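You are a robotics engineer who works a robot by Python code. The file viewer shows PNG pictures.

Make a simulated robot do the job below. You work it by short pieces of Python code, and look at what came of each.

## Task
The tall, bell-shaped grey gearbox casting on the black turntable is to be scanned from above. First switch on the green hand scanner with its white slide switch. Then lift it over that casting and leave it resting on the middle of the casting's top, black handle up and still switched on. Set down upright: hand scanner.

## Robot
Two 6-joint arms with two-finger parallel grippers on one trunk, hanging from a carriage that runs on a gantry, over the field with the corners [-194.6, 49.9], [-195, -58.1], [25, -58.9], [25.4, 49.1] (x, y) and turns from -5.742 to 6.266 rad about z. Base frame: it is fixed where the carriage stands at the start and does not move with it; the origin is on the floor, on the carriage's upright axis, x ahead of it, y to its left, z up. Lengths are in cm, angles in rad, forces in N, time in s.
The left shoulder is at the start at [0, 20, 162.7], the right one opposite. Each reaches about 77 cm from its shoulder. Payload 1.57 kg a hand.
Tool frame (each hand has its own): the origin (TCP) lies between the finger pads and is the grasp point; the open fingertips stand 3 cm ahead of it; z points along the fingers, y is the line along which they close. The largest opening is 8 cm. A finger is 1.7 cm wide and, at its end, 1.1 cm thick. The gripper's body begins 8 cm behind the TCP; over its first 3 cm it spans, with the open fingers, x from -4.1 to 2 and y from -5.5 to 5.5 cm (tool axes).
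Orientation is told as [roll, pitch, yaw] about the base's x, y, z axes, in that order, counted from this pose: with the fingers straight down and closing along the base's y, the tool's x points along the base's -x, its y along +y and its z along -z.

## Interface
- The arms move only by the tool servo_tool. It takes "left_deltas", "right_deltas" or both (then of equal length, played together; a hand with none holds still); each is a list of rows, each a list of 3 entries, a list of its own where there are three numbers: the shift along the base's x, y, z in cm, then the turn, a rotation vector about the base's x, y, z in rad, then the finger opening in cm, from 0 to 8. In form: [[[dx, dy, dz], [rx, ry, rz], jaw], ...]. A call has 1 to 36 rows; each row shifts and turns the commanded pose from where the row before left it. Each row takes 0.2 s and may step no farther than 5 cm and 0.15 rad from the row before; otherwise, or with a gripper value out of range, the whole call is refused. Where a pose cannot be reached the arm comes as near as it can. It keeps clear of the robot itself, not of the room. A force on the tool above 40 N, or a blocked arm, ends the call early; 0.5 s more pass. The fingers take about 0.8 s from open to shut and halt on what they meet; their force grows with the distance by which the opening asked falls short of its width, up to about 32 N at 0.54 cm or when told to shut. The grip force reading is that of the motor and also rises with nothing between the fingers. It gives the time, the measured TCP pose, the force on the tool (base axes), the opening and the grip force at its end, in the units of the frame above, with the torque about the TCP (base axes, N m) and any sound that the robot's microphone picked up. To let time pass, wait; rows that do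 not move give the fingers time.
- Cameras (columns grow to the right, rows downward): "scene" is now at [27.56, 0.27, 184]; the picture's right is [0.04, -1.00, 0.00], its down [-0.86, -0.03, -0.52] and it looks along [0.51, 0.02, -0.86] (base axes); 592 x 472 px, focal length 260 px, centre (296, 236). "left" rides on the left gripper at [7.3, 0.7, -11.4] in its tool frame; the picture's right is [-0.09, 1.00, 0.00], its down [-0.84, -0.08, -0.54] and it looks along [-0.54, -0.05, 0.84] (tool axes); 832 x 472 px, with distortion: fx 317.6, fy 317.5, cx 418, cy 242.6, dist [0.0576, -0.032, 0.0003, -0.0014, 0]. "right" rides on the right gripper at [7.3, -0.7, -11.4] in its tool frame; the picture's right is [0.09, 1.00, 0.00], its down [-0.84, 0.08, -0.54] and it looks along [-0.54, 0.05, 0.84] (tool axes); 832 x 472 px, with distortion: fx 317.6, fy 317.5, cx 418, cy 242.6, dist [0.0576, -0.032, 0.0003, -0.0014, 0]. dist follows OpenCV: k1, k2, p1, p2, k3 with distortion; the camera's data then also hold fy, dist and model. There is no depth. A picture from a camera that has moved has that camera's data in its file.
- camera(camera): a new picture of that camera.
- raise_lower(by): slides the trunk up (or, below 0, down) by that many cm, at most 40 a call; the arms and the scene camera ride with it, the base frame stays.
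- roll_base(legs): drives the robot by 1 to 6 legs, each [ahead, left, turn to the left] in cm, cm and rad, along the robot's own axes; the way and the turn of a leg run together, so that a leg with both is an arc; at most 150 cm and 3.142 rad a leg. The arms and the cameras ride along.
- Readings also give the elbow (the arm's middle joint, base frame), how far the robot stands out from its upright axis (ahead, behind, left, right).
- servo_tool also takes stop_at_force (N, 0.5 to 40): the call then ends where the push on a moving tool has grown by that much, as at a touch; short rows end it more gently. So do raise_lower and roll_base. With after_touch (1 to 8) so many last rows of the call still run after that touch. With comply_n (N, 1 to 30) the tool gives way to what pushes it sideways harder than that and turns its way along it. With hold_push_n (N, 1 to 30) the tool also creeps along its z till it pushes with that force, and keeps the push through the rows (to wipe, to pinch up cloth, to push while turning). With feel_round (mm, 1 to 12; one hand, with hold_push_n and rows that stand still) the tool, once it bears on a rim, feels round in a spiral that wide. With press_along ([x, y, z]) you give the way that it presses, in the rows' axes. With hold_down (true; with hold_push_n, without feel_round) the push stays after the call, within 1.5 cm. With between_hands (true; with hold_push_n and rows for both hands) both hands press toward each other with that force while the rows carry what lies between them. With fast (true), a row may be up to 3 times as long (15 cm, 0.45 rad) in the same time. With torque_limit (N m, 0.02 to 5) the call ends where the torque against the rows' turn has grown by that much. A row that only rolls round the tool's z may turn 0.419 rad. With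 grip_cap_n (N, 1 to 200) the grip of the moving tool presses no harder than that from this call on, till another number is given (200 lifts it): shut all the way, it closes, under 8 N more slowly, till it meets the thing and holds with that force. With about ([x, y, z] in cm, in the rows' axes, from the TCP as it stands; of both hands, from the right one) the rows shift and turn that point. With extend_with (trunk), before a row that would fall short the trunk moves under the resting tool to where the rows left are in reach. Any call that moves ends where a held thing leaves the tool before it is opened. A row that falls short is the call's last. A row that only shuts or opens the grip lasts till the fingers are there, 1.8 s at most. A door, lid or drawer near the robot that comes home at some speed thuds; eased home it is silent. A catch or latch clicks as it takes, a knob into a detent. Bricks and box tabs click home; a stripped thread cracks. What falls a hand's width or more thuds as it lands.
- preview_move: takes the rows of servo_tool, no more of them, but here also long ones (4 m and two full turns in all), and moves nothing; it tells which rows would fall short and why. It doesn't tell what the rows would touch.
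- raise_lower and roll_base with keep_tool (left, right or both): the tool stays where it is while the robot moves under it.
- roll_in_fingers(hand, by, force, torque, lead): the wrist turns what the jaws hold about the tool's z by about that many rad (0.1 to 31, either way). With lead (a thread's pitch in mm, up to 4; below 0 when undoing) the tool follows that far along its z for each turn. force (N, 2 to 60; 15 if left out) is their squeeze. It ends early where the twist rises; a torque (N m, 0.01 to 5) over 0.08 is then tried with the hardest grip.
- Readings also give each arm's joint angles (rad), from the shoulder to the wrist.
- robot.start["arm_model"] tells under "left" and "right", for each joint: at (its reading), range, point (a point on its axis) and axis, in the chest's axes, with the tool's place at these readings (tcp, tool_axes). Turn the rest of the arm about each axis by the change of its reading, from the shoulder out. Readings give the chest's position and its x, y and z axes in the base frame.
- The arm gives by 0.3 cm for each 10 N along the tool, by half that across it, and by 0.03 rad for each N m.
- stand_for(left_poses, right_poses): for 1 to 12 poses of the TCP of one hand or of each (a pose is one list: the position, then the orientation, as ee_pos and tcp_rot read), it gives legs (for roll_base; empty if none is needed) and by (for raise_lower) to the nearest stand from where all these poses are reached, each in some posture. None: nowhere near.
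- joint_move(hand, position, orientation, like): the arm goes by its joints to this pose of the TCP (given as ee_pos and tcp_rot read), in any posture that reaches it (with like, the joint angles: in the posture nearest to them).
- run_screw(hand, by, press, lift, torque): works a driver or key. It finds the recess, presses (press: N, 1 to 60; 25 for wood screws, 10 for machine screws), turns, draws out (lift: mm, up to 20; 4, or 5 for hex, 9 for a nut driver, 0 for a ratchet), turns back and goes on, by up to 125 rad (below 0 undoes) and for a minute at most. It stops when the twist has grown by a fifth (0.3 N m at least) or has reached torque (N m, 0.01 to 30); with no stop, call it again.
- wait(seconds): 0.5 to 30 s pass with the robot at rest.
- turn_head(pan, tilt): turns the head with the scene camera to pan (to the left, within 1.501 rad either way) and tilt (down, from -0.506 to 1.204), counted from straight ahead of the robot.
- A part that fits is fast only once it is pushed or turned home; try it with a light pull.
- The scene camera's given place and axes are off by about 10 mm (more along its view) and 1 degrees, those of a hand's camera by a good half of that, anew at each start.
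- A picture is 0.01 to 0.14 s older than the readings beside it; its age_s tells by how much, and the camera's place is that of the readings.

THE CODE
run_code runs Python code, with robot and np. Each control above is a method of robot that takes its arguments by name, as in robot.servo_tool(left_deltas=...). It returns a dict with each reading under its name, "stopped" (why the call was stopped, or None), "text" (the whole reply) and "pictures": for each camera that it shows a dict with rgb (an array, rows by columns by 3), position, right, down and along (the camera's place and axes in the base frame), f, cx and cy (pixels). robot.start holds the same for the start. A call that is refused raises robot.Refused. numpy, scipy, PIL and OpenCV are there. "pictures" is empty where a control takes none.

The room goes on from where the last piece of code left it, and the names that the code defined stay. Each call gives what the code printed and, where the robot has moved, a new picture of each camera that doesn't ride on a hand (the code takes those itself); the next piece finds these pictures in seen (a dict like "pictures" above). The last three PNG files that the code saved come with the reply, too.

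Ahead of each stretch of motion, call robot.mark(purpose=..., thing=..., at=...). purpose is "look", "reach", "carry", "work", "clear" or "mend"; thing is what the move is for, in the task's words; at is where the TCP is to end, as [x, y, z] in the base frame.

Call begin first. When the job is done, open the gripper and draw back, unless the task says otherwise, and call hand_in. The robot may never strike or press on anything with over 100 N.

Request:
begin()

```text
The code runs in /workdir/runs/start0.
time: 0.0
left_ee_pos: [22.9, 20.07, 100.0]
left_tcp_rot: [0.0, -0.5, 0.0]
left_contact_force: [-0.3, -0.1, -0.2]
left_torque: [-0.05, 0.0, 0.01]
left_opening: 8.01
left_finger_force: 0.0
left_joint angles: [0.0, -0.356, 0.0, 1.466, 0.0, -0.609, 0.0]
left_elbow: [-7.52, 20.04, 133.17]
right_ee_pos: [27.36, 3.77, 100.03]
right_tcp_rot: [0.001, 0.002, 0.0]
right_contact_force: [0.9, -0.1, -0.3]
right_torque: [-0.01, -0.01, -0.02]
right_opening: 8.02
right_finger_force: 0.1
right_joint angles: [-0.716, 0.553, 0.0, 0.407, 0.0, -0.96, 0.716]
right_elbow: [14.34, -7.6, 138.59]
trunk travel left (down, up): [-62.7, 0.9]
robot x, y, heading: [0.12, -0.17, -0.001]
stands out: [32.3, 13.4, 26.3, 28.9]
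chest position: [0.03, -0.06, 162.73]
chest axes: [[1.0, 0.0, 0.0], [0.0, 1.0, 0.0], [0.0, 0.0, 1.0]]
head pan, tilt: [0.037, 1.03]
at 0 s; pictures: scene
```

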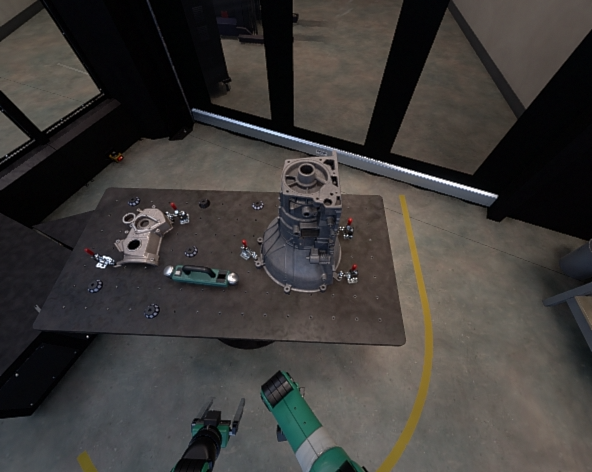

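```python
from PIL import Image
import cv2, json
print(robot.start.keys())
print(robot.start['arm_model'])
P={}
for c in ['scene','left','right']:
    r=robot.camera(camera=c)
    p=r['pictures'][c]
    P[c]=p
    print(c,{k:v for k,v in p.items() if k!='rgb'})
def crop(p,box,s,name):
    im=Image.fromarray(p['rgb']).crop(box)
    im=im.resize((int(im.width*s),int(im.height*s)),Image.BICUBIC); im.save(name)
crop(P['scene'],(140,130,380,330),5,'a.png')
Image.fromarray(P['left']['rgb']).save('l.png');Image.fromarray(P['right']['rgb']).save('r.png')
```

```text
dict_keys(['stopped', 'text', 'time', 'left_ee_pos', 'left_tcp_rot', 'left_contact_force', 'left_torque', 'left_opening', 'left_finger_force', 'left_joint angles', 'left_elbow', 'right_ee_pos', 'right_tcp_rot', 'right_contact_force', 'right_torque', 'right_opening', 'right_finger_force', 'right_joint angles', 'right_elbow', 'trunk travel left (down, up)', 'robot x, y, heading', 'stands out', 'chest position', 'chest axes', 'head pan, tilt', 'pictures', 'arm_model'])
{'left': {'at': [0.0, -0.35622, 0.0, 1.46538, 0.0007, -0.60895, -0.00052], 'range': [[-1.8675, 1.8675], [-1.15192, 2.16421], [0.0, 0.0], [0.03491, 2.56563], [-2.86234, 2.86234], [-0.95993, 2.00713], [-3.00197, 3.00197]], 'point': [[0.0, 19.96, 9.52], [0.0, 19.96, 0.0], [-3.17, 19.96, -8.51], [-7.43, 19.96, -29.55], [-2.18, 19.96, -35.9], [12.13, 19.96, -43.02], [15.49, 19.95, -49.16]], 'axis': [[0.0, 0.0, 1.0], [0.0, -1.0, 0.0], [0.0, 0.0, 0.0], [0.0, -1.0, 0.0], [-0.8953, 0.0, 0.4454], [0.0003, -1.0, 0.0006], [-0.4796, 0.0004, 0.8775]], 'slides': [False, False, False, False, False, False, False], 'tcp': [22.92, 19.95, -62.76], 'tool_axes': [[-0.8775, 0.0001, -0.4796], [0.0002, 1.0, -0.0003], [0.4796, -0.0004, -0.8775]]}, 'right': {'at': [-0.71628, 0.55414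, 0.0, 0.40596, 0.0, -0.95993, 0.71628], 'range': [[-1.8675, 1.8675], [-1.15192, 2.16421], [0.0, 0.0], [0.03491, 2.56563], [-2.86234, 2.86234], [-0.95993, 2.00713], [-3.00197, 3.00197]], 'point': [[0.0, -19.96, 9.52], [0.0, -19.96, 0.0], [3.61, -16.82, -7.73], [14.16, -7.63, -24.0], [17.37, -4.84, -31.05], [27.24, 3.76, -40.22], [27.25, 3.76, -47.22]], 'axis': [[0.0, 0.0, -1.0], [0.6566, -0.7542, 0.0], [0.0, 0.0, 0.0], [0.6566, -0.7542, 0.0], [0.6179, 0.5379, -0.5735], [0.6566, -0.7542, 0.0], [0.0, 0.0, -1.0]], 'slides': [False, False, False, False, False, False, False], 'tcp': [27.25, 3.76, -62.72], 'tool_axes': [[-1.0, 0.0, 0.0], [0.0, 1.0, 0.0], [0.0, 0.0, -1.0]]}}
scene {'position': array([ 27.56,   0.27, 184.  ]), 'right': array([ 0.036 , -0.9994,  0.    ]), 'down': array([-0.8565, -0.0309, -0.5152]), 'along': array([ 0.5148,  0.0186, -0.8571]), 'f': 259.5, 'cx': 296.0, 'cy': 236.0, 'age_s': 0.034}
left {'position': array([ 11.04,  20.64, 106.42]), 'right': array([0.0798, 0.9957, 0.0461]), 'down': array([ 0.4751, -0.0787,  0.8765]), 'along': array([ 0.8763, -0.048 , -0.4793]), 'f': 317.6, 'cx': 418.0, 'cy': 242.6, 'fy': 317.5, 'dist': array([ 0.0576, -0.032 ,  0.0003, -0.0014,  0.    ]), 'model': 'radial', 'age_s': 0.025}
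right {'position': array([ 19.97,   3.04, 111.24]), 'right': array([-9.080e-02,  9.958e-01, -5.000e-04]), 'down': array([0.8372, 0.0766, 0.5415]), 'along': array([ 0.5394,  0.0487, -0.8407]), 'f': 317.6, 'cx': 418.0, 'cy': 242.6, 'fy': 317.5, 'dist': array([ 0.0576, -0.032 ,  0.0003, -0.0014,  0.    ]), 'model': 'radial', 'age_s': 0.047}
at 0 s; pictures: a.png, l.png, r.png
```

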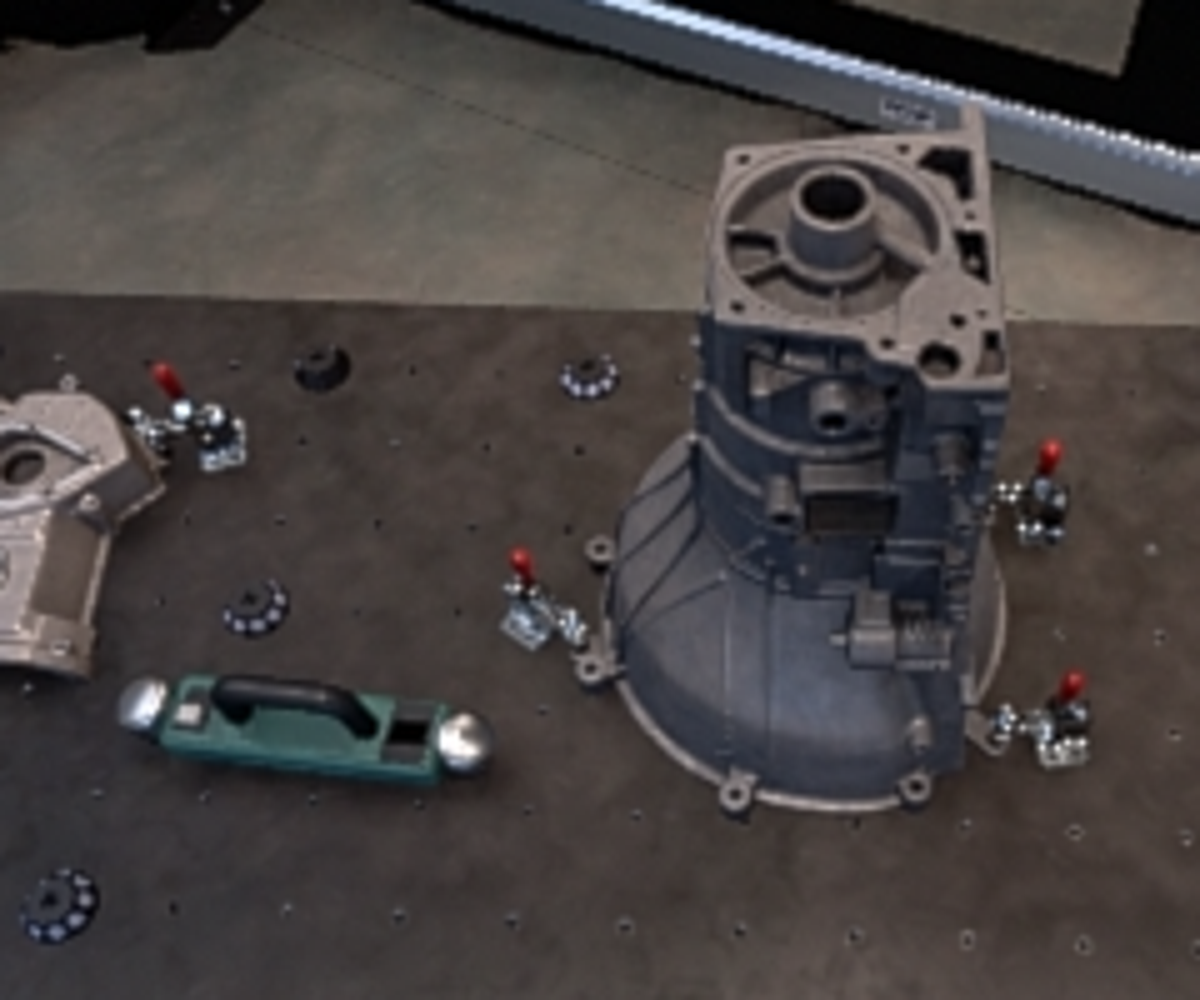

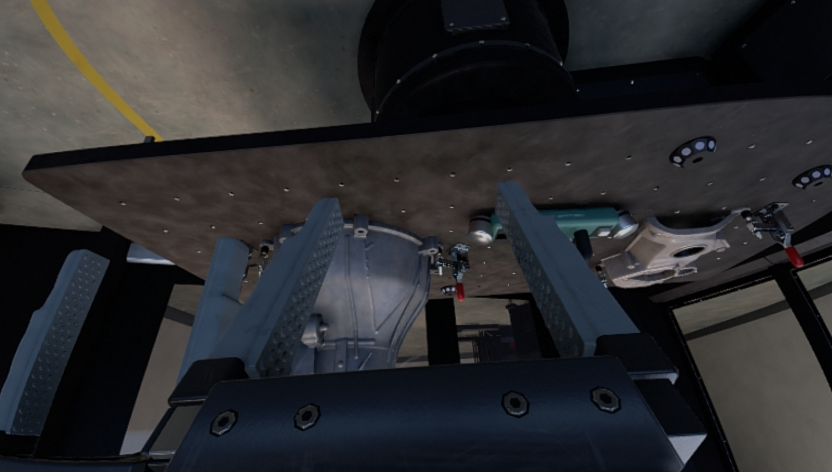

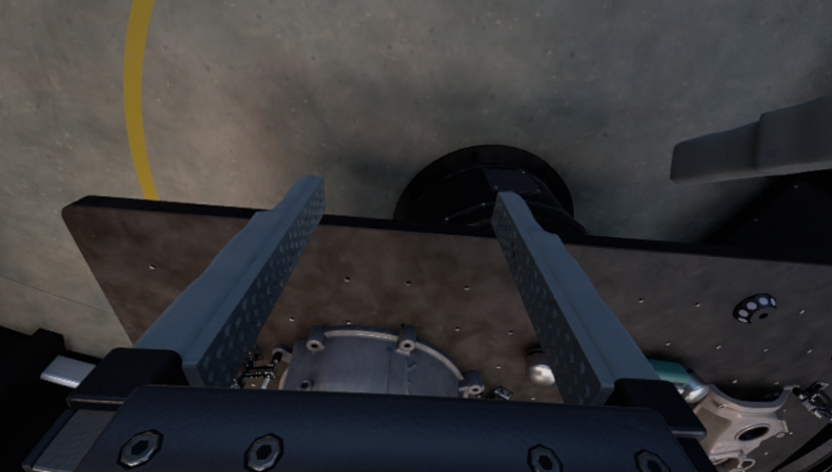

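```python
def ray(p,uv):
    u,v=uv
    if 'dist' in p:
        K=np.array([[p['f'],0,p['cx']],[0,p['fy'],p['cy']],[0,0,1.]])
        x,y=cv2.undistortPoints(np.array([[[u,v]]],float),K,np.array(p['dist'],float))[0,0]
    else:
        x,y=(u-p['cx'])/p['f'],(v-p['cy'])/p['f']
    d=x*np.array(p['right'])+y*np.array(p['down'])+np.array(p['along'])
    return np.array(p['position'],float),d/np.linalg.norm(d)
def proj(p,X):
    d=np.array(X,float)-p['position']
    c=np.array([d@p['right'],d@p['down'],d@p['along']])
    if 'dist' in p:
        K=np.array([[p['f'],0,p['cx']],[0,p['fy'],p['cy']],[0,0,1.]])
        return cv2.projectPoints(c[None],np.zeros(3),np.zeros(3),K,np.array(p['dist'],float))[0][0,0]
    return np.array([p['cx']+p['f']*c[0]/c[2],p['cy']+p['f']*c[1]/c[2]])
def tri(*obs):
    A=np.zeros((3,3));b=np.zeros(3);R=[]
    for p,uv in obs:
        o,d=ray(p,uv);M=np.eye(3)-np.outer(d,d);A+=M;b+=M@o;R.append((o,M))
    X=np.linalg.solve(A,b)
    return X.round(2),[round(float(np.linalg.norm(M@(X-o))),2) for o,M in R]
def onz(p,uv,z):
    o,d=ray(p,uv);return (o+d*(z-o[2])/d[2]).round(2)
from PIL import ImageDraw
def crop(p,box,s,name,grid=10,gain=1.0):
    a=p['rgb']
    if gain!=1: a=(255*(a/255.)**(1/gain)).astype(np.uint8)
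    im=Image.fromarray(a).crop(box)
    im=im.resize((int(im.width*s),int(im.height*s)),Image.BICUBIC)
    d=ImageDraw.Draw(im)
    for u in range(-(-box[0]//grid)*grid,box[2],grid):
        x=(u-box[0]+.5)*s; d.line([(x,0),(x,8)],fill='yellow'); d.text((x+2,8),str(u),fill='yellow')
        for v in range(-(-box[1]//grid)*grid,box[3],grid):
            y=(v-box[1]+.5)*s; d.ellipse([x-1,y-1,x+1,y+1],fill='yellow')
    for v in range(-(-box[1]//grid)*grid,box[3],grid):
        y=(v-box[1]+.5)*s; d.line([(0,y),(8,y)],fill='yellow'); d.text((10,y-5),str(v),fill='yellow')
    im.save(name)
crop(P['scene'],(155,245,255,305),12,'a.png',gain=1.3)
crop(P['left'],(430,170,670,310),5,'l.png',20,1.5)
crop(P['right'],(490,280,790,430),4,'r.png',20,1.5)
print(tri((P['scene'],(233,278.5)),(P['left'],(482,231)),(P['right'],(541,367))))
print(tri((P['scene'],(152,311)),(P['left'],(694,153)),(P['right'],(755,308))))
print(tri((P['scene'],(405,344)),(P['left'],(23,176)),(P['right'],(63,209))))
```

```text
(array([70.95, 31.09, 72.19]), [0.39, 0.2, 0.28])
(array([55.12, 64.92, 69.63]), [0.73, 0.18, 0.6])
(array([ 45.84, -44.17,  69.72]), [0.35, 0.59, 0.92])
at 0 s; pictures: a.png, l.png, r.png
```

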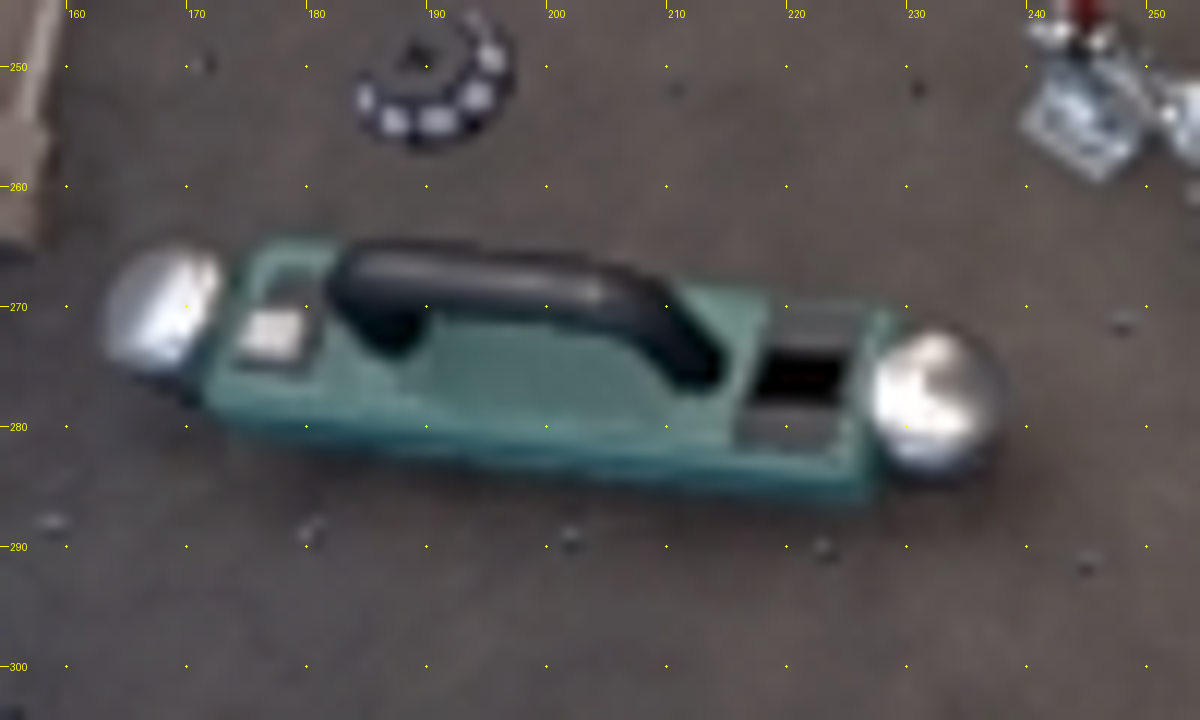

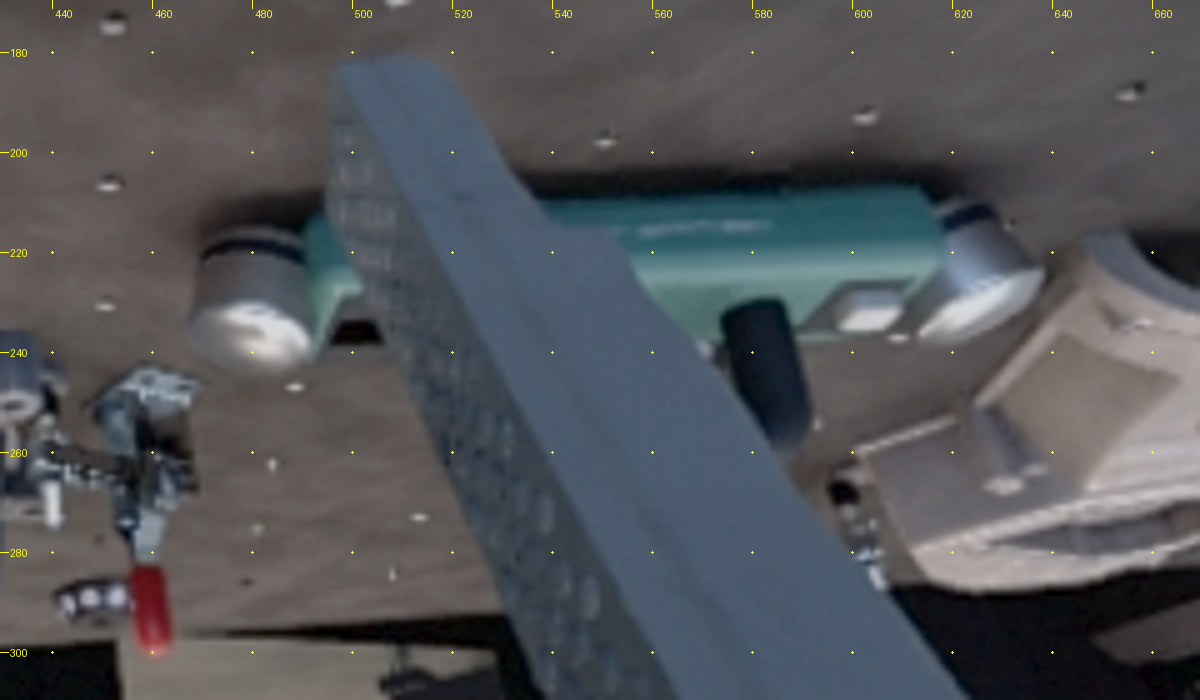

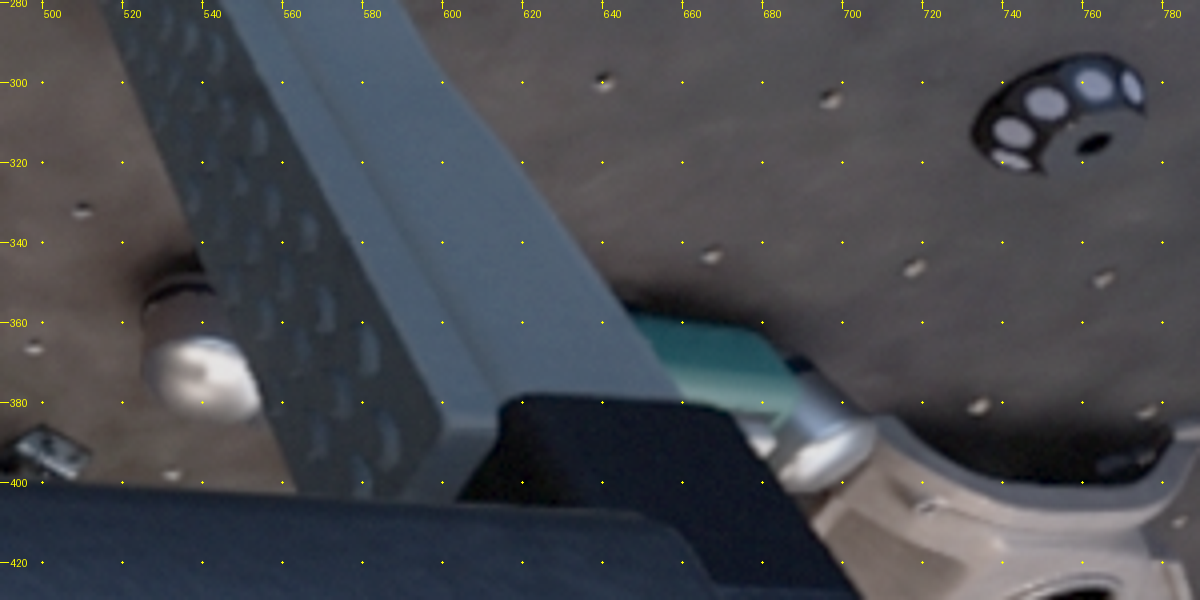

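```python
from scipy.spatial.transform import Rotation as Rot
from scipy.optimize import least_squares
S0=P['scene']
pts=np.array([onz(S0,uv,70)[:2] for uv in [(260.5,249.5),(340.1,251.5),(305.5,291.1),(269.5,276.5),(269.5,223.5)]])
f=least_squares(lambda c:np.linalg.norm(pts-c[:2],axis=1)-c[2],[87,0,20]);print(f.x,f.fun)
for z in (112,116,120,124,128): print(z,onz(S0,(306,168.5),z),onz(S0,(306,176),z))
print('switch',tri((S0,(177.2,272)),(P['left'],(603,233))))
print('left cap',tri((S0,(168,270)),(P['left'],(625,230)),(P['right'],(696,394))))
print('right cap',tri((S0,(232.3,277.5)),(P['left'],(480,237)),(P['right'],(540,374))))
print('display',tri((S0,(221,276)),(P['left'],(501,236))))
AM=robot.start['arm_model']
def fk(hand,q):
    m=AM[hand];R=np.eye(3);t=np.zeros(3);pts=[]
    for i in range(7):
        a=np.array(m['axis'][i]);p=np.array(m['point'][i])
        pts.append(R@p+t)
        if not a.any(): continue
        Ri=Rot.from_rotvec(a/np.linalg.norm(a)*(q[i]-m['at'][i])).as_matrix()
        t=t+R@(p-Ri@p);R=R@Ri
    return R@np.array(m['tcp'])+t,R@np.array(m['tool_axes']).T,pts
R0=np.diag([-1.,1,-1])
def rpy2R(r): return Rot.from_euler('xyz',r).as_matrix()@R0
def R2rpy(R): return Rot.from_matrix(R@R0.T).as_euler('xyz')
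print(fk('left',robot.start['left_joint angles'])[:2],rpy2R([0,-.5,0]))
crop(S0,(270,140,355,215),12,'a.png',gain=1.2)
```

```text
[88.62253699  0.61693692 20.76078507] [-1.25929744 -0.74007364  1.11406935 -0.29680914  1.18211087]
112 [101.14  -0.91 112.  ] [ 97.24  -0.98 112.  ]
116 [ 97.05  -0.85 116.  ] [ 93.37  -0.91 116.  ]
120 [ 92.97  -0.78 120.  ] [ 89.5   -0.84 120.  ]
124 [ 88.88  -0.72 124.  ] [ 85.63  -0.77 124.  ]
128 [ 84.79  -0.65 128.  ] [ 81.76  -0.7  128.  ]
switch (array([72.51, 56.24, 73.98]), [0.06, 0.06])
left cap (array([73.11, 61.09, 73.95]), [0.47, 0.52, 0.68])
right cap (array([70.93, 30.65, 73.68]), [0.05, 0.17, 0.19])
display (array([71.51, 35.57, 73.43]), [0.41, 0.41])
(array([ 22.95339577,  19.95900661, -62.73667347]), array([[-8.77120911e-01,  5.54314768e-05,  4.80293013e-01],
       [ 1.54166618e-04,  1.00000006e+00,  4.20922519e-07],
       [-4.80292936e-01,  7.73830248e-05, -8.77120967e-01]])) [[-0.87758256  0.          0.47942554]
 [ 0.          1.          0.        ]
 [-0.47942554  0.         -0.87758256]]
at 0 s; pictures: a.png
```

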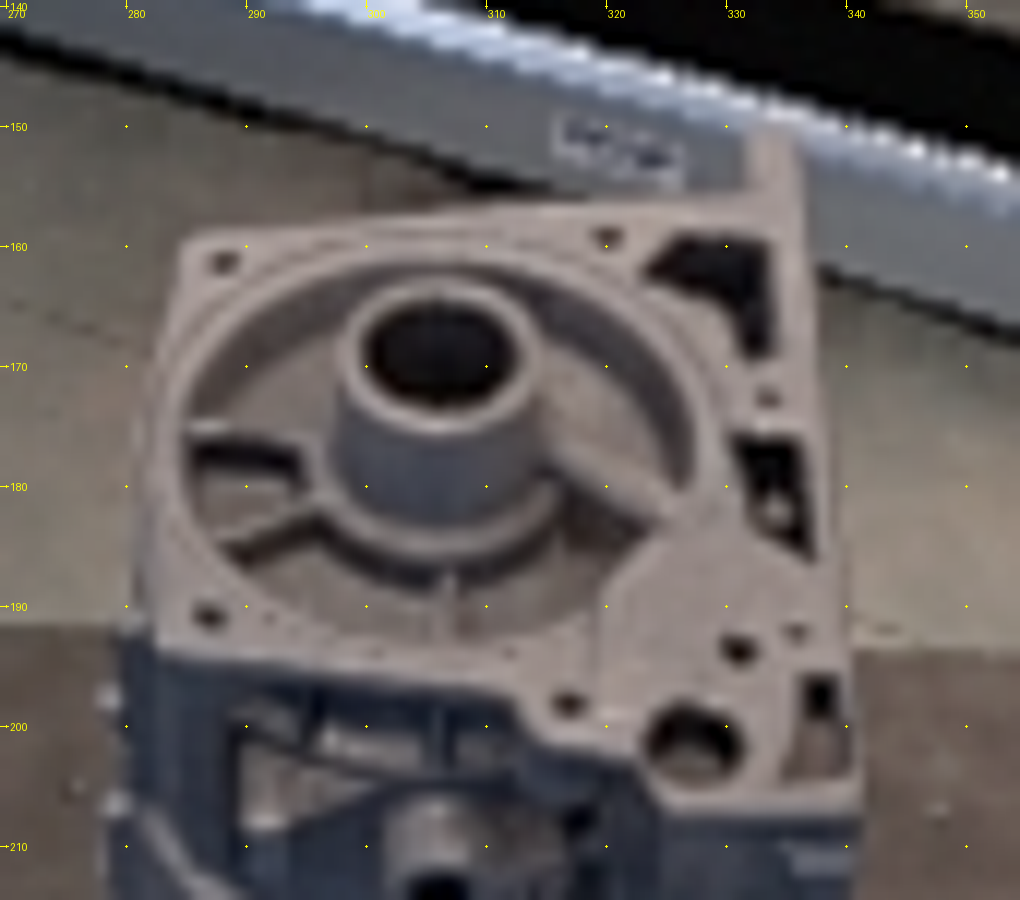

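```python
robot.mark(purpose="reach",thing="green hand scanner",at=[47.4,64,100])
r=robot.roll_base(legs=[[24.5,44,0]])
print(r['text'])
def snap():
    return {c:robot.camera(camera=c)['pictures'][c] for c in ['scene','left','right']}
P1=snap()
Image.fromarray(P1['left']['rgb']).save('l.png');Image.fromarray(P1['right']['rgb']).save('r.png')
print(proj(P1['scene'],[72,46,75]),proj(P1['scene'],[88.8,-.8,124]))
```

```text
time: 3.0
left_ee_pos: [47.67, 63.95, 100.04]
left_tcp_rot: [0.0, -0.498, -0.002]
left_contact_force: [-0.1, 0.3, 0.5]
left_torque: [-0.04, 0.01, -0.01]
left_opening: 8.01
left_finger_force: 0.0
left_joint angles: [0.0, -0.356, 0.0, 1.466, 0.002, -0.609, -0.002]
left_elbow: [17.24, 64.16, 133.2]
right_ee_pos: [51.8, 47.79, 99.97]
right_tcp_rot: [0.001, 0.002, -0.002]
right_contact_force: [0.3, -0.4, 0.7]
right_torque: [0.01, -0.04, 0.0]
right_opening: 8.02
right_finger_force: 0.0
right_joint angles: [-0.716, 0.555, 0.0, 0.405, 0.0, -0.96, 0.716]
right_elbow: [38.69, 36.47, 138.79]
trunk travel left (down, up): [-62.7, 0.9]
robot x, y, heading: [24.68, 44.29, -0.001]
stands out: [32.3, 13.4, 26.3, 28.9]
chest position: [24.51, 44.1, 162.7]
chest axes: [[1.0, -0.0026, -0.0001], [0.0026, 1.0, -0.0001], [0.0001, 0.0001, 1.0]]
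head pan, tilt: [0.037, 1.03]
[293.42790354 333.86672963] [468.87055156 239.03864135]
at 3 s; pictures: scene, l.png, r.png
```

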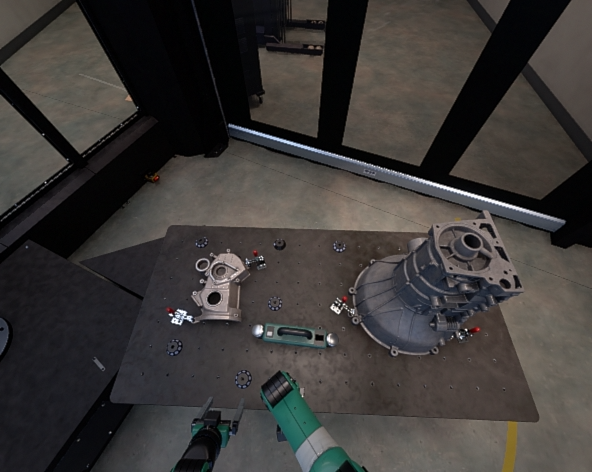

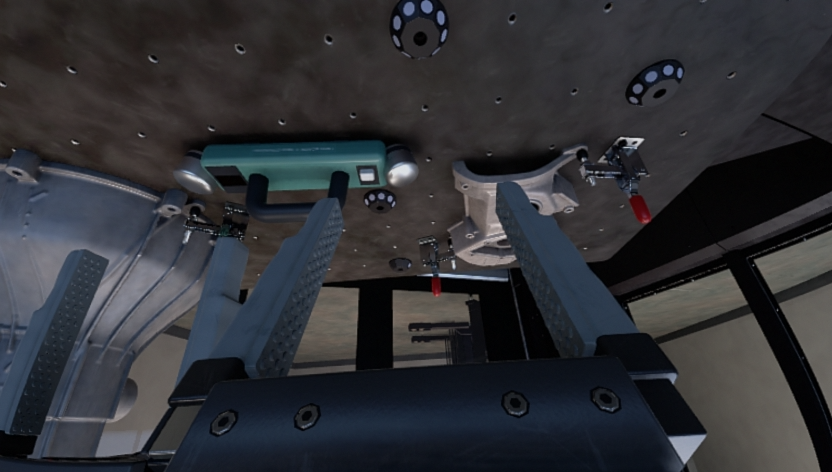

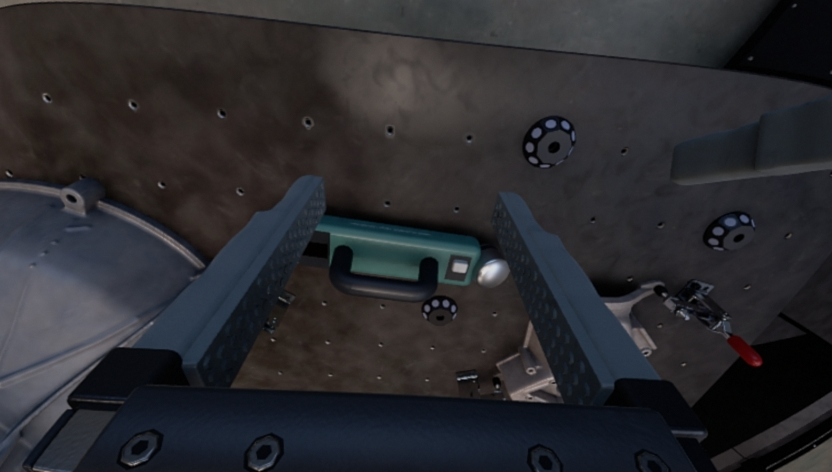

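```python
crop(P1['scene'],(245,310,345,360),12,'a.png',gain=1.3)
crop(P1['left'],(165,125,425,235),5,'l.png',10,1.6)
crop(P1['right'],(295,200,525,320),6,'r.png',10,1.6)
```

```text
at 3 s; pictures: a.png, l.png, r.png
```

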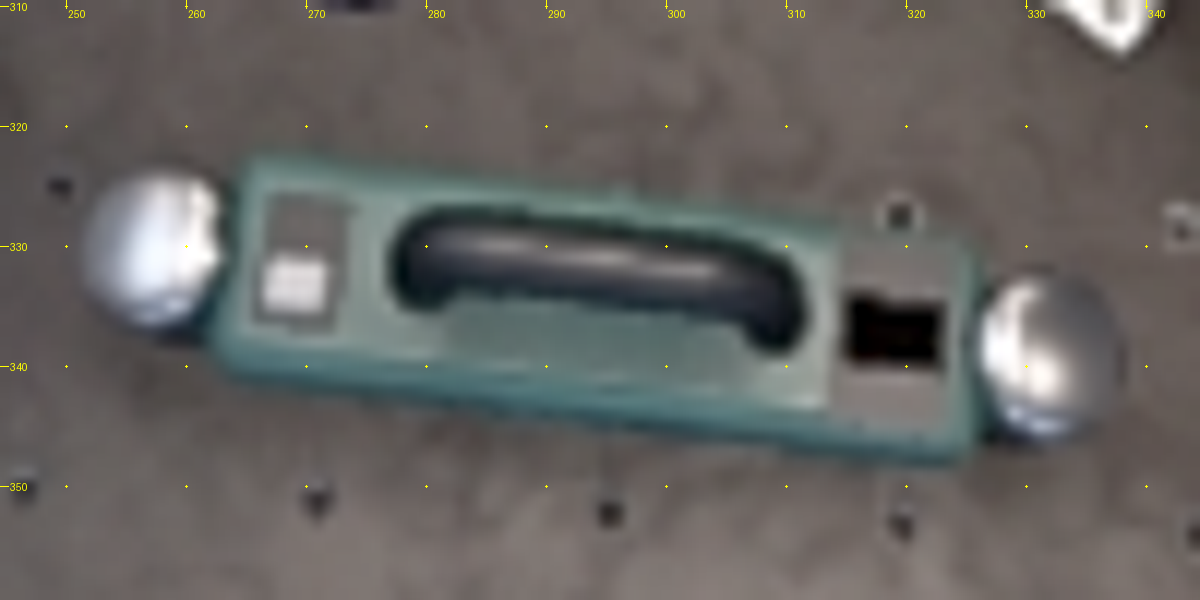

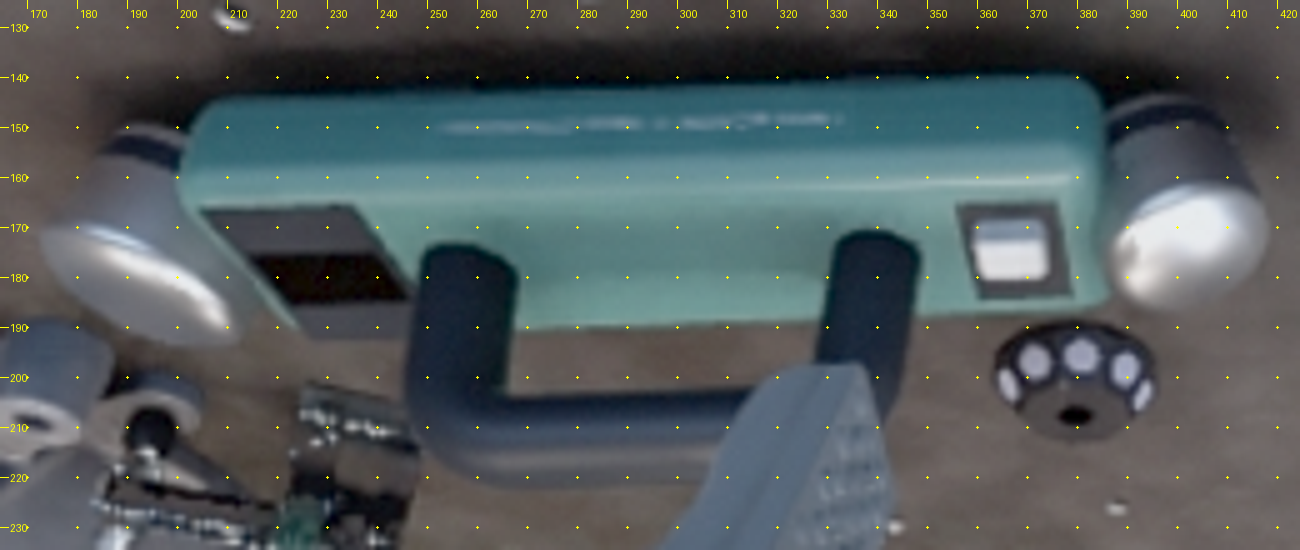

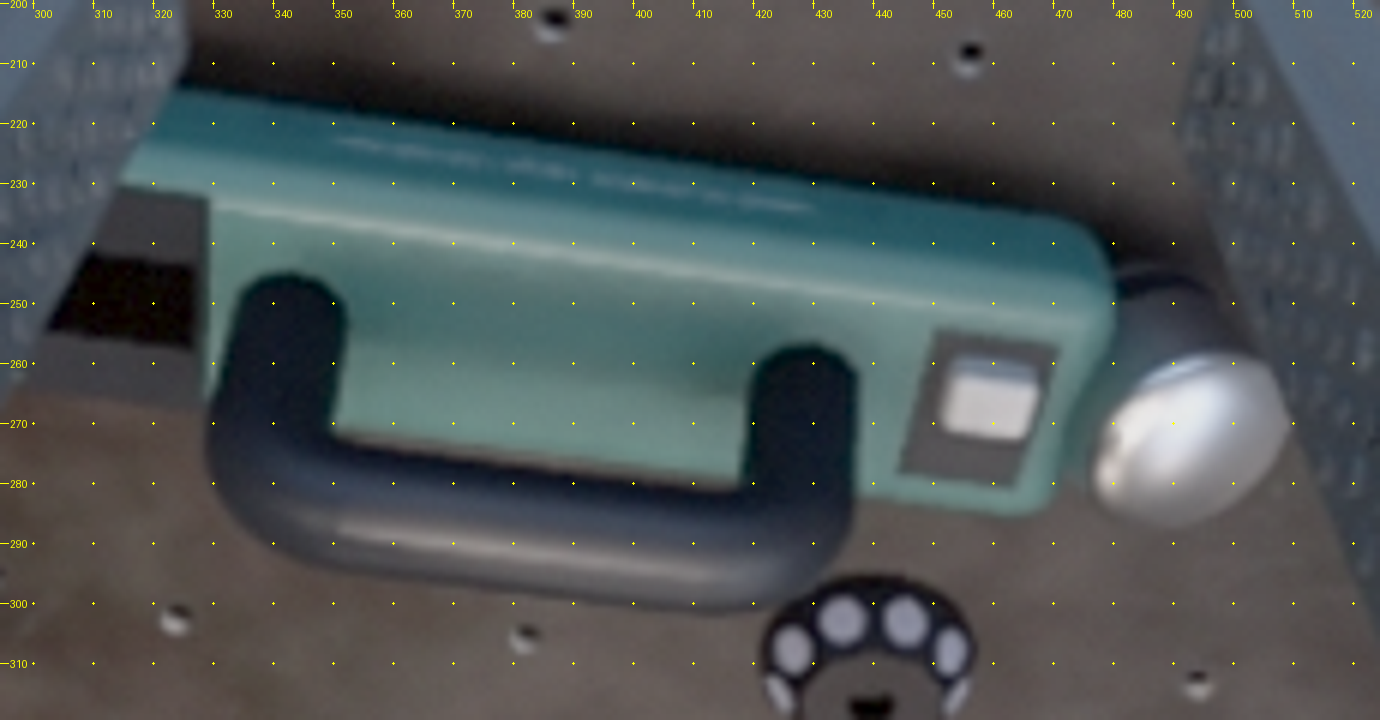

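```python
crop(P1['scene'],(420,200,530,305),10,'a.png',gain=1.2)
crop(P1['left'],(340,150,400,200),16,'l.png',5,1.6)
crop(P1['right'],(430,235,490,295),16,'r.png',5,1.6)
```

```text
at 3 s; pictures: a.png, l.png, r.png
```

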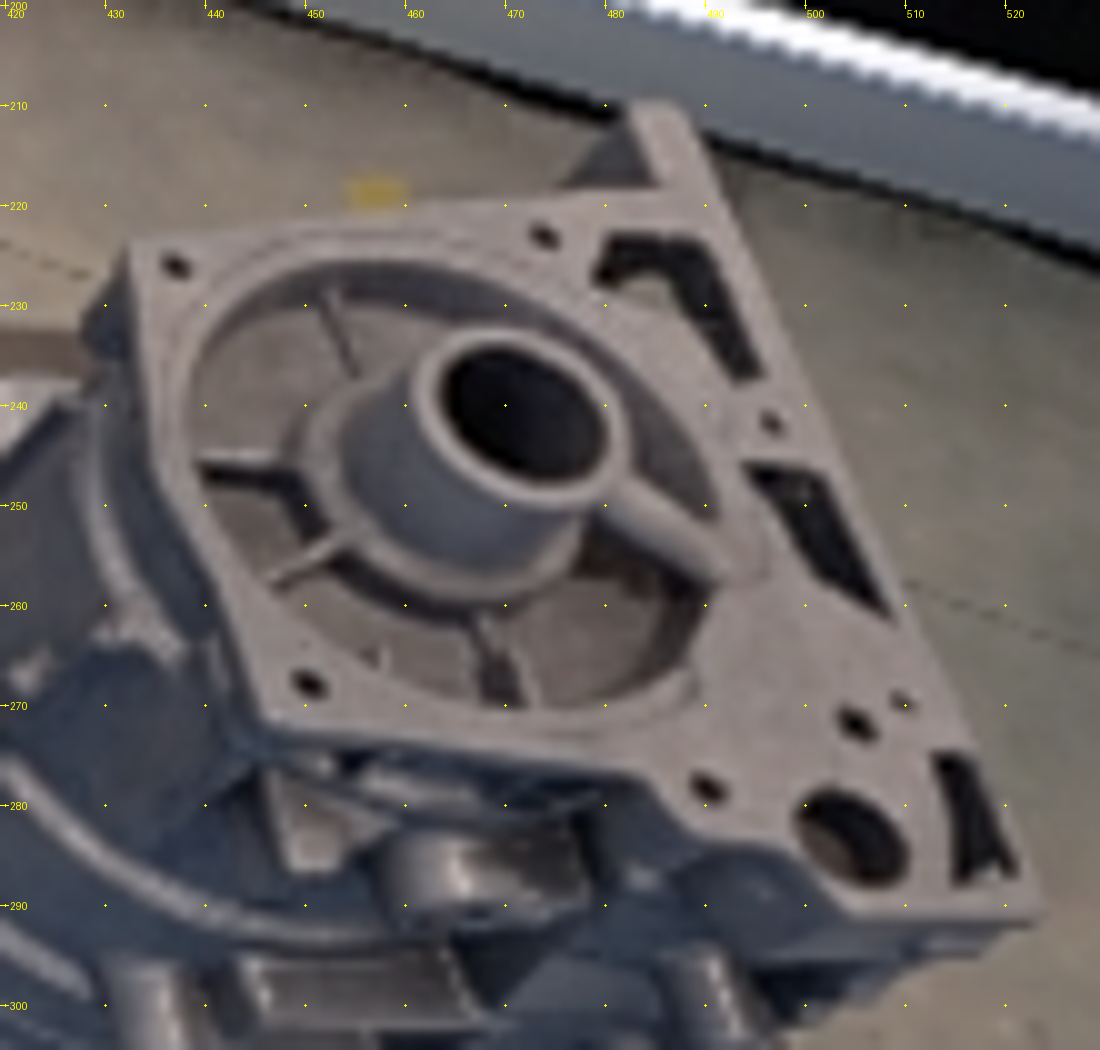

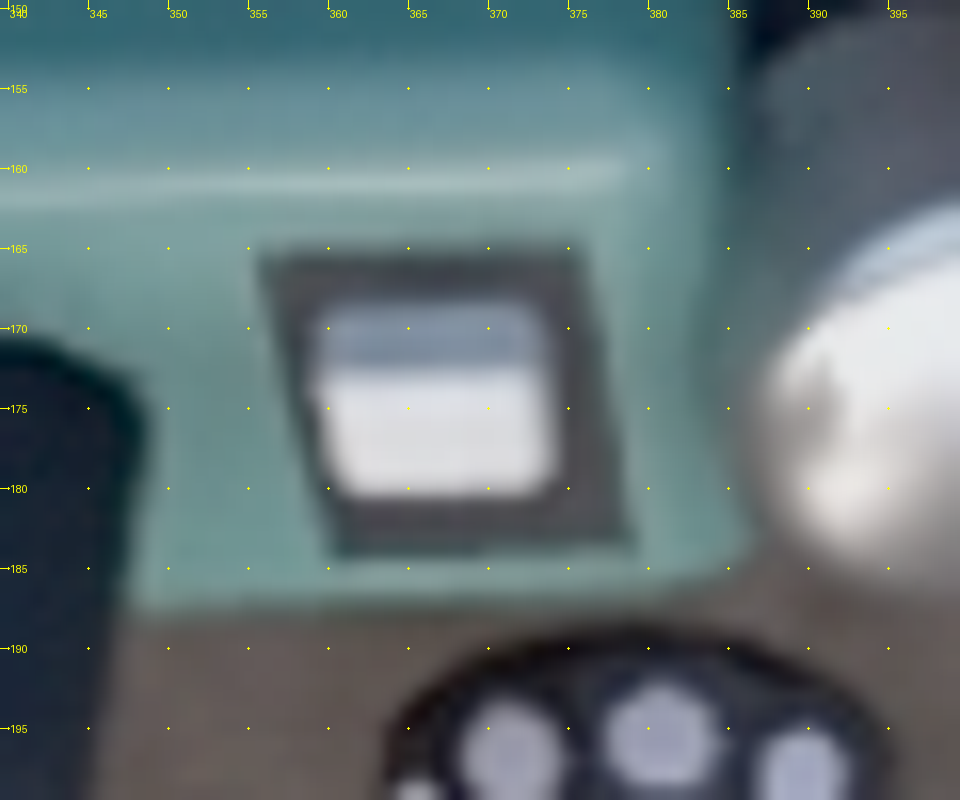

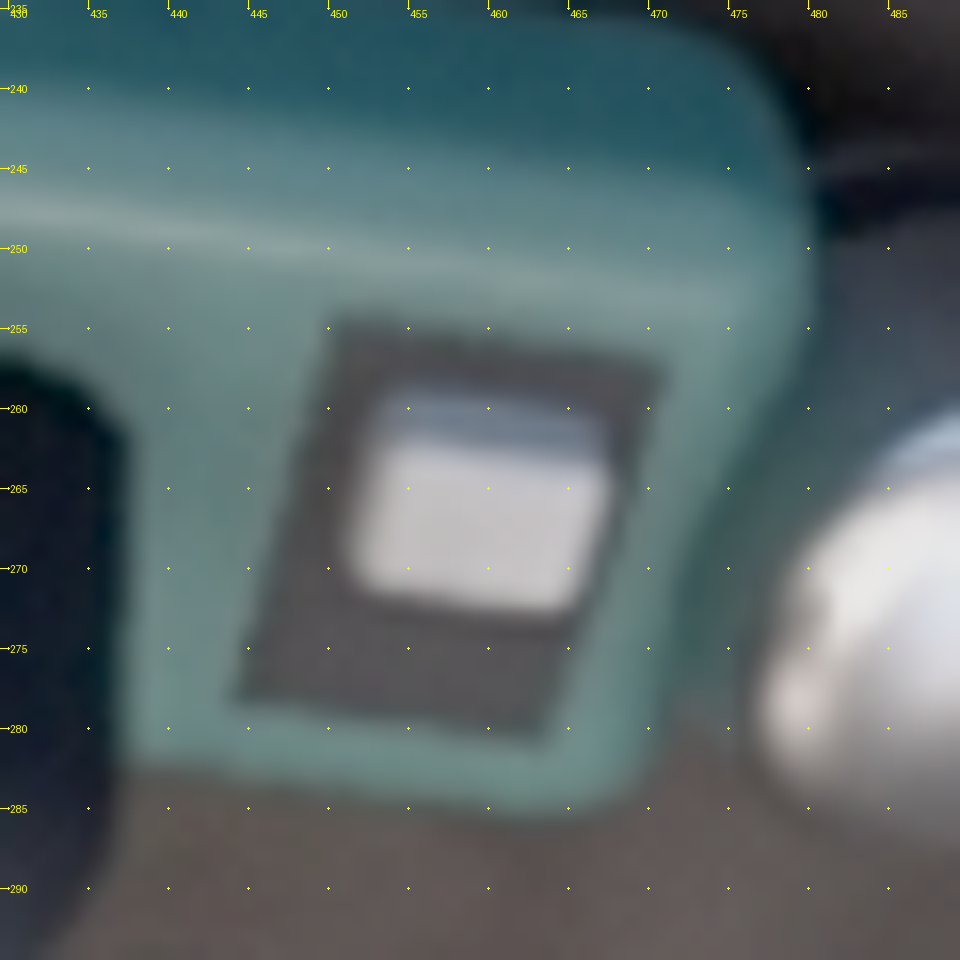

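```python
V={'s0':P['scene'],'l0':P['left'],'r0':P['right'],'s1':P1['scene'],'l1':P1['left'],'r1':P1['right']}
OBS={
'slider':{'s0':(177.2,272),'l0':(603,233),'s1':(269,333.1),'l1':(366.8,176.5),'r1':(459.4,267.5)},
'pl_nr':{'l1':(355.4,165.3),'r1':(450.2,254.2),'s1':(272.3,337.1)},
'pl_nl':{'l1':(376,164.7),'r1':(471.4,257),'s1':(265.3,336.4)},
'pl_fr':{'l1':(360.3,184.4),'r1':(443.9,278.3),'s1':(273.7,326.2)},
'pl_fl':{'l1':(379.3,183.8),'r1':(463.7,281),'s1':(266.9,325.4)},
'disp_nl':{'l1':(239.8,175.2),'r1':(326.8,243.5),'s1':(315,339.6)},
'disp_fl':{'l1':(246,184.6),'r1':(326.5,257.3),'s1':(315.2,334.1)},
'disp_fr':{'l1':(221.8,185.3),'r1':(302,254.5),'s1':(322.9,334.9)},
'dome1':{'s1':(242.8,378.5),'l1':(420.5,39),'r1':(554.3,147.5),'r0':(763,315.3),'s0':(150.3,309.5)},
'dome2':{'s1':(274.5,302.5),'l1':(379.6,207.6),'r1':(439.5,317.2),'s0':(189.2,249)},
'boss':{'s0':(306.1,168.8),'s1':(471.8,240.9)},
'h_fl':{'s0':(288.2,161.3),'s1':(437,226.1)},
'h_fr':{'s0':(320,159.2),'s1':(473.9,223.1)},
'h_nl':{'s0':(286.9,190.8),'s1':(450.4,267.9)},
'h_nr':{'s0':(316.9,198.1),'s1':(490.3,278.4)},
'h_nr2':{'s0':(331,193.5),'s1':(505.1,271.9)},
'h_r':{'s0':(333.5,172.6),'s1':(496.6,241.7)},
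't1':{'s1':(271,351.3),'r1':(456,209),'s0':(180.3,288.7),'l0':(602.5,192.7),'r0':(718,346.3),'l1':(352.5,115)},
't2':{'s1':(295.3,352.3),'r1':(386.7,203.3),'s0':(202,289.4),'l0':(550.5,197.5),'r0':(667.3,343.3),'l1':(282,122)},
}
for k,o in OBS.items(): print(k,*tri(*[(V[v],uv) for v,uv in o.items()]))
```

```text
slider [72.04 55.74 74.55] [0.25, 0.33, 0.08, 0.29, 0.11]
pl_nr [70.62 54.25 73.57] [0.16, 0.2, 0.25]
pl_nl [70.77 57.24 73.66] [0.14, 0.2, 0.14]
pl_fr [74.87 53.95 73.74] [0.15, 0.14, 0.28]
pl_fl [75.11 56.91 73.75] [0.13, 0.07, 0.14]
disp_nl [70.22 37.03 73.88] [0.2, 0.49, 0.31]
disp_fl [72.28 36.91 74.09] [0.08, 0.43, 0.35]
disp_fr [71.89 33.68 74.34] [0.1, 0.49, 0.55]
dome1 [55.34 64.93 71.31] [0.58, 0.1, 0.66, 0.7, 0.73]
dome2 [85.72 54.84 71.03] [0.15, 0.23, 0.15, 0.33]
boss [ 87.73  -0.72 124.94] [0.04, 0.04]
h_fl [ 94.2    5.33 121.82] [0.04, 0.04]
h_fr [ 95.47  -5.42 121.97] [0.01, 0.01]
h_nl [ 81.19   5.06 121.85] [0.03, 0.03]
h_nr [ 78.59  -4.27 121.88] [0.03, 0.03]
h_nr2 [ 80.48  -8.63 121.99] [0.04, 0.04]
h_r [ 89.51  -9.77 121.88] [0.01, 0.01]
t1 [63.8  55.09 71.81] [1.93, 0.92, 2.17, 2.28, 5.31, 0.45]
t2 [63.77 45.55 71.91] [1.93, 0.95, 2.4, 2.41, 5.55, 0.67]
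at 3 s; pictures: none, as the robot has not moved
```

```python
for k in ('t1','t2'):
    X,e=tri(*[(V[v],OBS[k][v]) for v in ('s1','r1','s0','l0')]);print(X,e,{v:proj(V[v],X).round(1) for v in V})
crop(P1['left'],(180,10,460,140),4,'l.png',20,1.6)
```

```text
[66.12 55.11 68.28] [0.07, 0.47, 0.52, 0.21] {'s0': array([180.5, 289.8]), 'l0': array([601.4, 193.1]), 'r0': array([661.3, 341.5]), 's1': array([270.8, 351.3]), 'l1': array([355.8, 113.4]), 'r1': array([457.5, 211.7])}
[66.03 44.89 68.5 ] [0.17, 0.66, 0.57, 0.24] {'s0': array([202.3, 290.6]), 'l0': array([549.5, 198.3]), 'r0': array([610.9, 338.5]), 's1': array([295.7, 352.3]), 'l1': array([284. , 120.5]), 'r1': array([390. , 206.3])}
at 3 s; pictures: l.png
```

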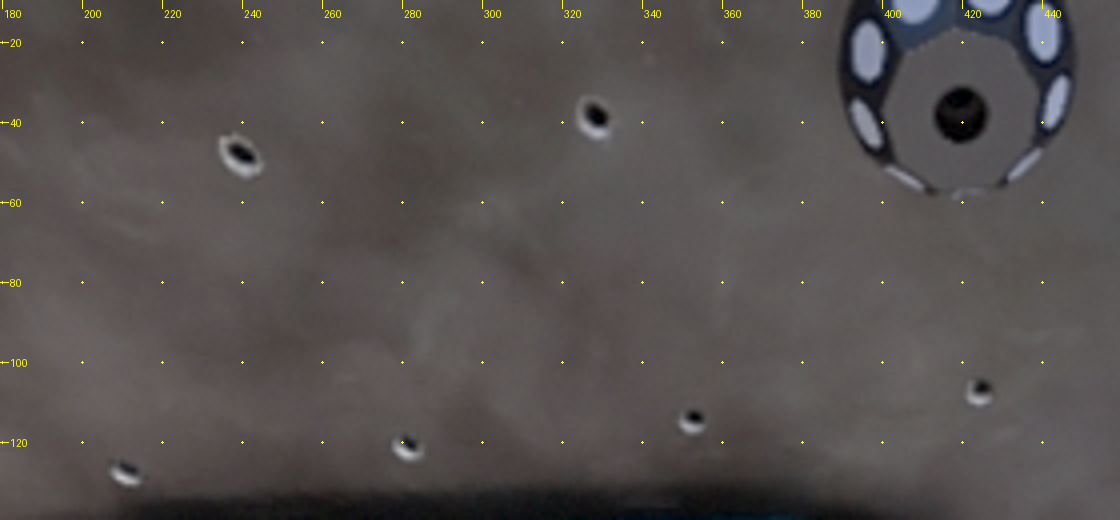

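```python
OBS['t1'].update({'r0':(667.3,343.3),'l1':(352.6,114.6)});OBS['t2'].pop('r0');OBS['t2']['l1']=(281.6,121.4)
OBS['dome1']['l1']=(419.6,37.9)
OBS['t3']={'l1':(328,38.8),'r1':(469,138),'r0':(697,304.2)}
OBS['t4']={'l1':(239.6,48.3),'r1':(390.3,130),'r0':(640.5,299.7)}
OBS['t5']={'l1':(424.5,107.4),'r0':(718,346.3),'l0':(655.5,188)}
CAM={'s':0,'l':1,'r':2}
def corr(p,c):
    B=np.array([p['right'],p['down'],p['along']]).T
    q=dict(p);q['position']=p['position']+B@c[:3]
    B2=B@Rot.from_rotvec(c[3:]).as_matrix();q['right'],q['down'],q['along']=B2.T
    return q
def BA(verbose=True):
    names=list(OBS);vs=list(V)
    X0=np.array([tri(*[(V[v],uv) for v,uv in OBS[k].items()])[0] for k in names])
    nv=len(vs)
    def views(x):
        C=x[:18].reshape(3,6);D=x[18:18+6*nv].reshape(nv,6)
        return C,D,{v:corr(V[v],C[CAM[v[0]]]+D[i]) for i,v in enumerate(vs)}
    def res(x):
        C,D,W=views(x);X=x[18+6*nv:].reshape(-1,3)
        r=[(proj(W[v],X[i])-uv)/0.4 for i,k in enumerate(names) for v,uv in OBS[k].items()]
        r+= [C[0]/np.array([.6,.6,1,.011,.011,.011]),(C[1:]/np.array([.35,.35,.6,.007,.007,.007])).ravel(),(D/np.array([.08,.08,.08,.0015,.0015,.0015])).ravel()]
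        return np.concatenate(r)
    f=least_squares(res,np.concatenate([np.zeros(18+6*nv),X0.ravel()]),loss='soft_l1',f_scale=2,x_scale='jac')
    C,D,W=views(f.x);X=dict(zip(names,f.x[18+6*nv:].reshape(-1,3)))
    sd=np.sqrt(np.diag(np.linalg.inv(f.jac.T@f.jac)))[18+6*nv:].reshape(-1,3)
    if verbose:
        print(C.round(3),f.cost)
        for i,k in enumerate(names): print(k,X[k].round(2),sd[i].round(2),{v:round(float(np.linalg.norm(proj(W[v],X[k])-uv)),1) for v,uv in OBS[k].items()})
    return C,W,X
C,W,X=BA()
```

```text
[[ 0.442 -0.093 -0.886 -0.005 -0.003  0.003]
 [-0.027 -0.06  -0.635 -0.009  0.001  0.005]
 [ 0.137  0.12   0.881 -0.002  0.005  0.002]] 23.09379781078718
slider [71.28 55.67 75.61] [0.44 0.3  0.46] {'s0': 0.2, 'l0': 0.2, 's1': 0.2, 'l1': 0.2, 'r1': 0.1}
pl_nr [69.95 54.29 74.51] [0.44 0.3  0.46] {'l1': 0.1, 'r1': 0.2, 's1': 0.3}
pl_nl [70.1  57.27 74.61] [0.44 0.3  0.46] {'l1': 0.1, 'r1': 0.1, 's1': 0.1}
pl_fr [74.16 53.97 74.64] [0.45 0.31 0.47] {'l1': 0.1, 'r1': 0.1, 's1': 0.5}
pl_fl [74.4  56.91 74.65] [0.45 0.3  0.47] {'l1': 0.0, 'r1': 0.0, 's1': 0.1}
disp_nl [69.59 37.47 74.7 ] [0.45 0.32 0.48] {'l1': 0.7, 'r1': 0.6, 's1': 0.5}
disp_fl [71.64 37.31 74.88] [0.45 0.32 0.48] {'l1': 0.1, 'r1': 0.2, 's1': 0.3}
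disp_fr [71.19 34.1  75.1 ] [0.46 0.33 0.49] {'l1': 1.1, 'r1': 0.9, 's1': 0.4}
dome1 [55.04 65.   71.74] [0.43 0.29 0.45] {'s1': 0.7, 'l1': 0.1, 'r1': 0.4, 'r0': 0.3, 's0': 0.7}
dome2 [84.91 54.88 71.84] [0.49 0.32 0.52] {'s1': 0.3, 'l1': 0.2, 'r1': 0.2, 's0': 0.2}
boss [ 87.07  -1.01 125.37] [0.47 0.39 0.63] {'s0': 0.0, 's1': 0.0}
h_fl [ 93.54   5.04 122.24] [0.48 0.39 0.63] {'s0': 0.0, 's1': 0.0}
h_fr [ 94.79  -5.72 122.35] [0.5  0.42 0.67] {'s0': 0.1, 's1': 0.1}
h_nl [ 80.53   4.79 122.32] [0.45 0.37 0.6 ] {'s0': 0.0, 's1': 0.0}
h_nr [ 77.91  -4.55 122.33] [0.46 0.39 0.62] {'s0': 0.0, 's1': 0.0}
h_nr2 [ 79.79  -8.91 122.4 ] [0.47 0.4  0.63] {'s0': 0.0, 's1': 0.0}
h_r [ 88.82 -10.07 122.27] [0.49 0.42 0.66] {'s0': 0.1, 's1': 0.1}
t1 [65.33 54.93 69.63] [0.44 0.31 0.45] {'s1': 0.2, 'r1': 0.3, 's0': 0.4, 'l0': 0.2, 'r0': 0.2, 'l1': 0.2}
t2 [65.32 44.93 69.62] [0.44 0.31 0.45] {'s1': 0.4, 'r1': 0.1, 's0': 0.3, 'l0': 0.1, 'l1': 0.1}
t3 [55.31 54.95 69.59] [0.43 0.3  0.43] {'l1': 0.1, 'r1': 0.1, 'r0': 0.1}
t4 [55.29 44.98 69.54] [0.43 0.31 0.42] {'l1': 0.3, 'r1': 0.4, 'r0': 0.2}
t5 [65.29 64.94 69.68] [0.45 0.3  0.46] {'l1': 0.1, 'r0': 0.0, 'l0': 0.1}
at 3 s; pictures: none, as the robot has not moved
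```

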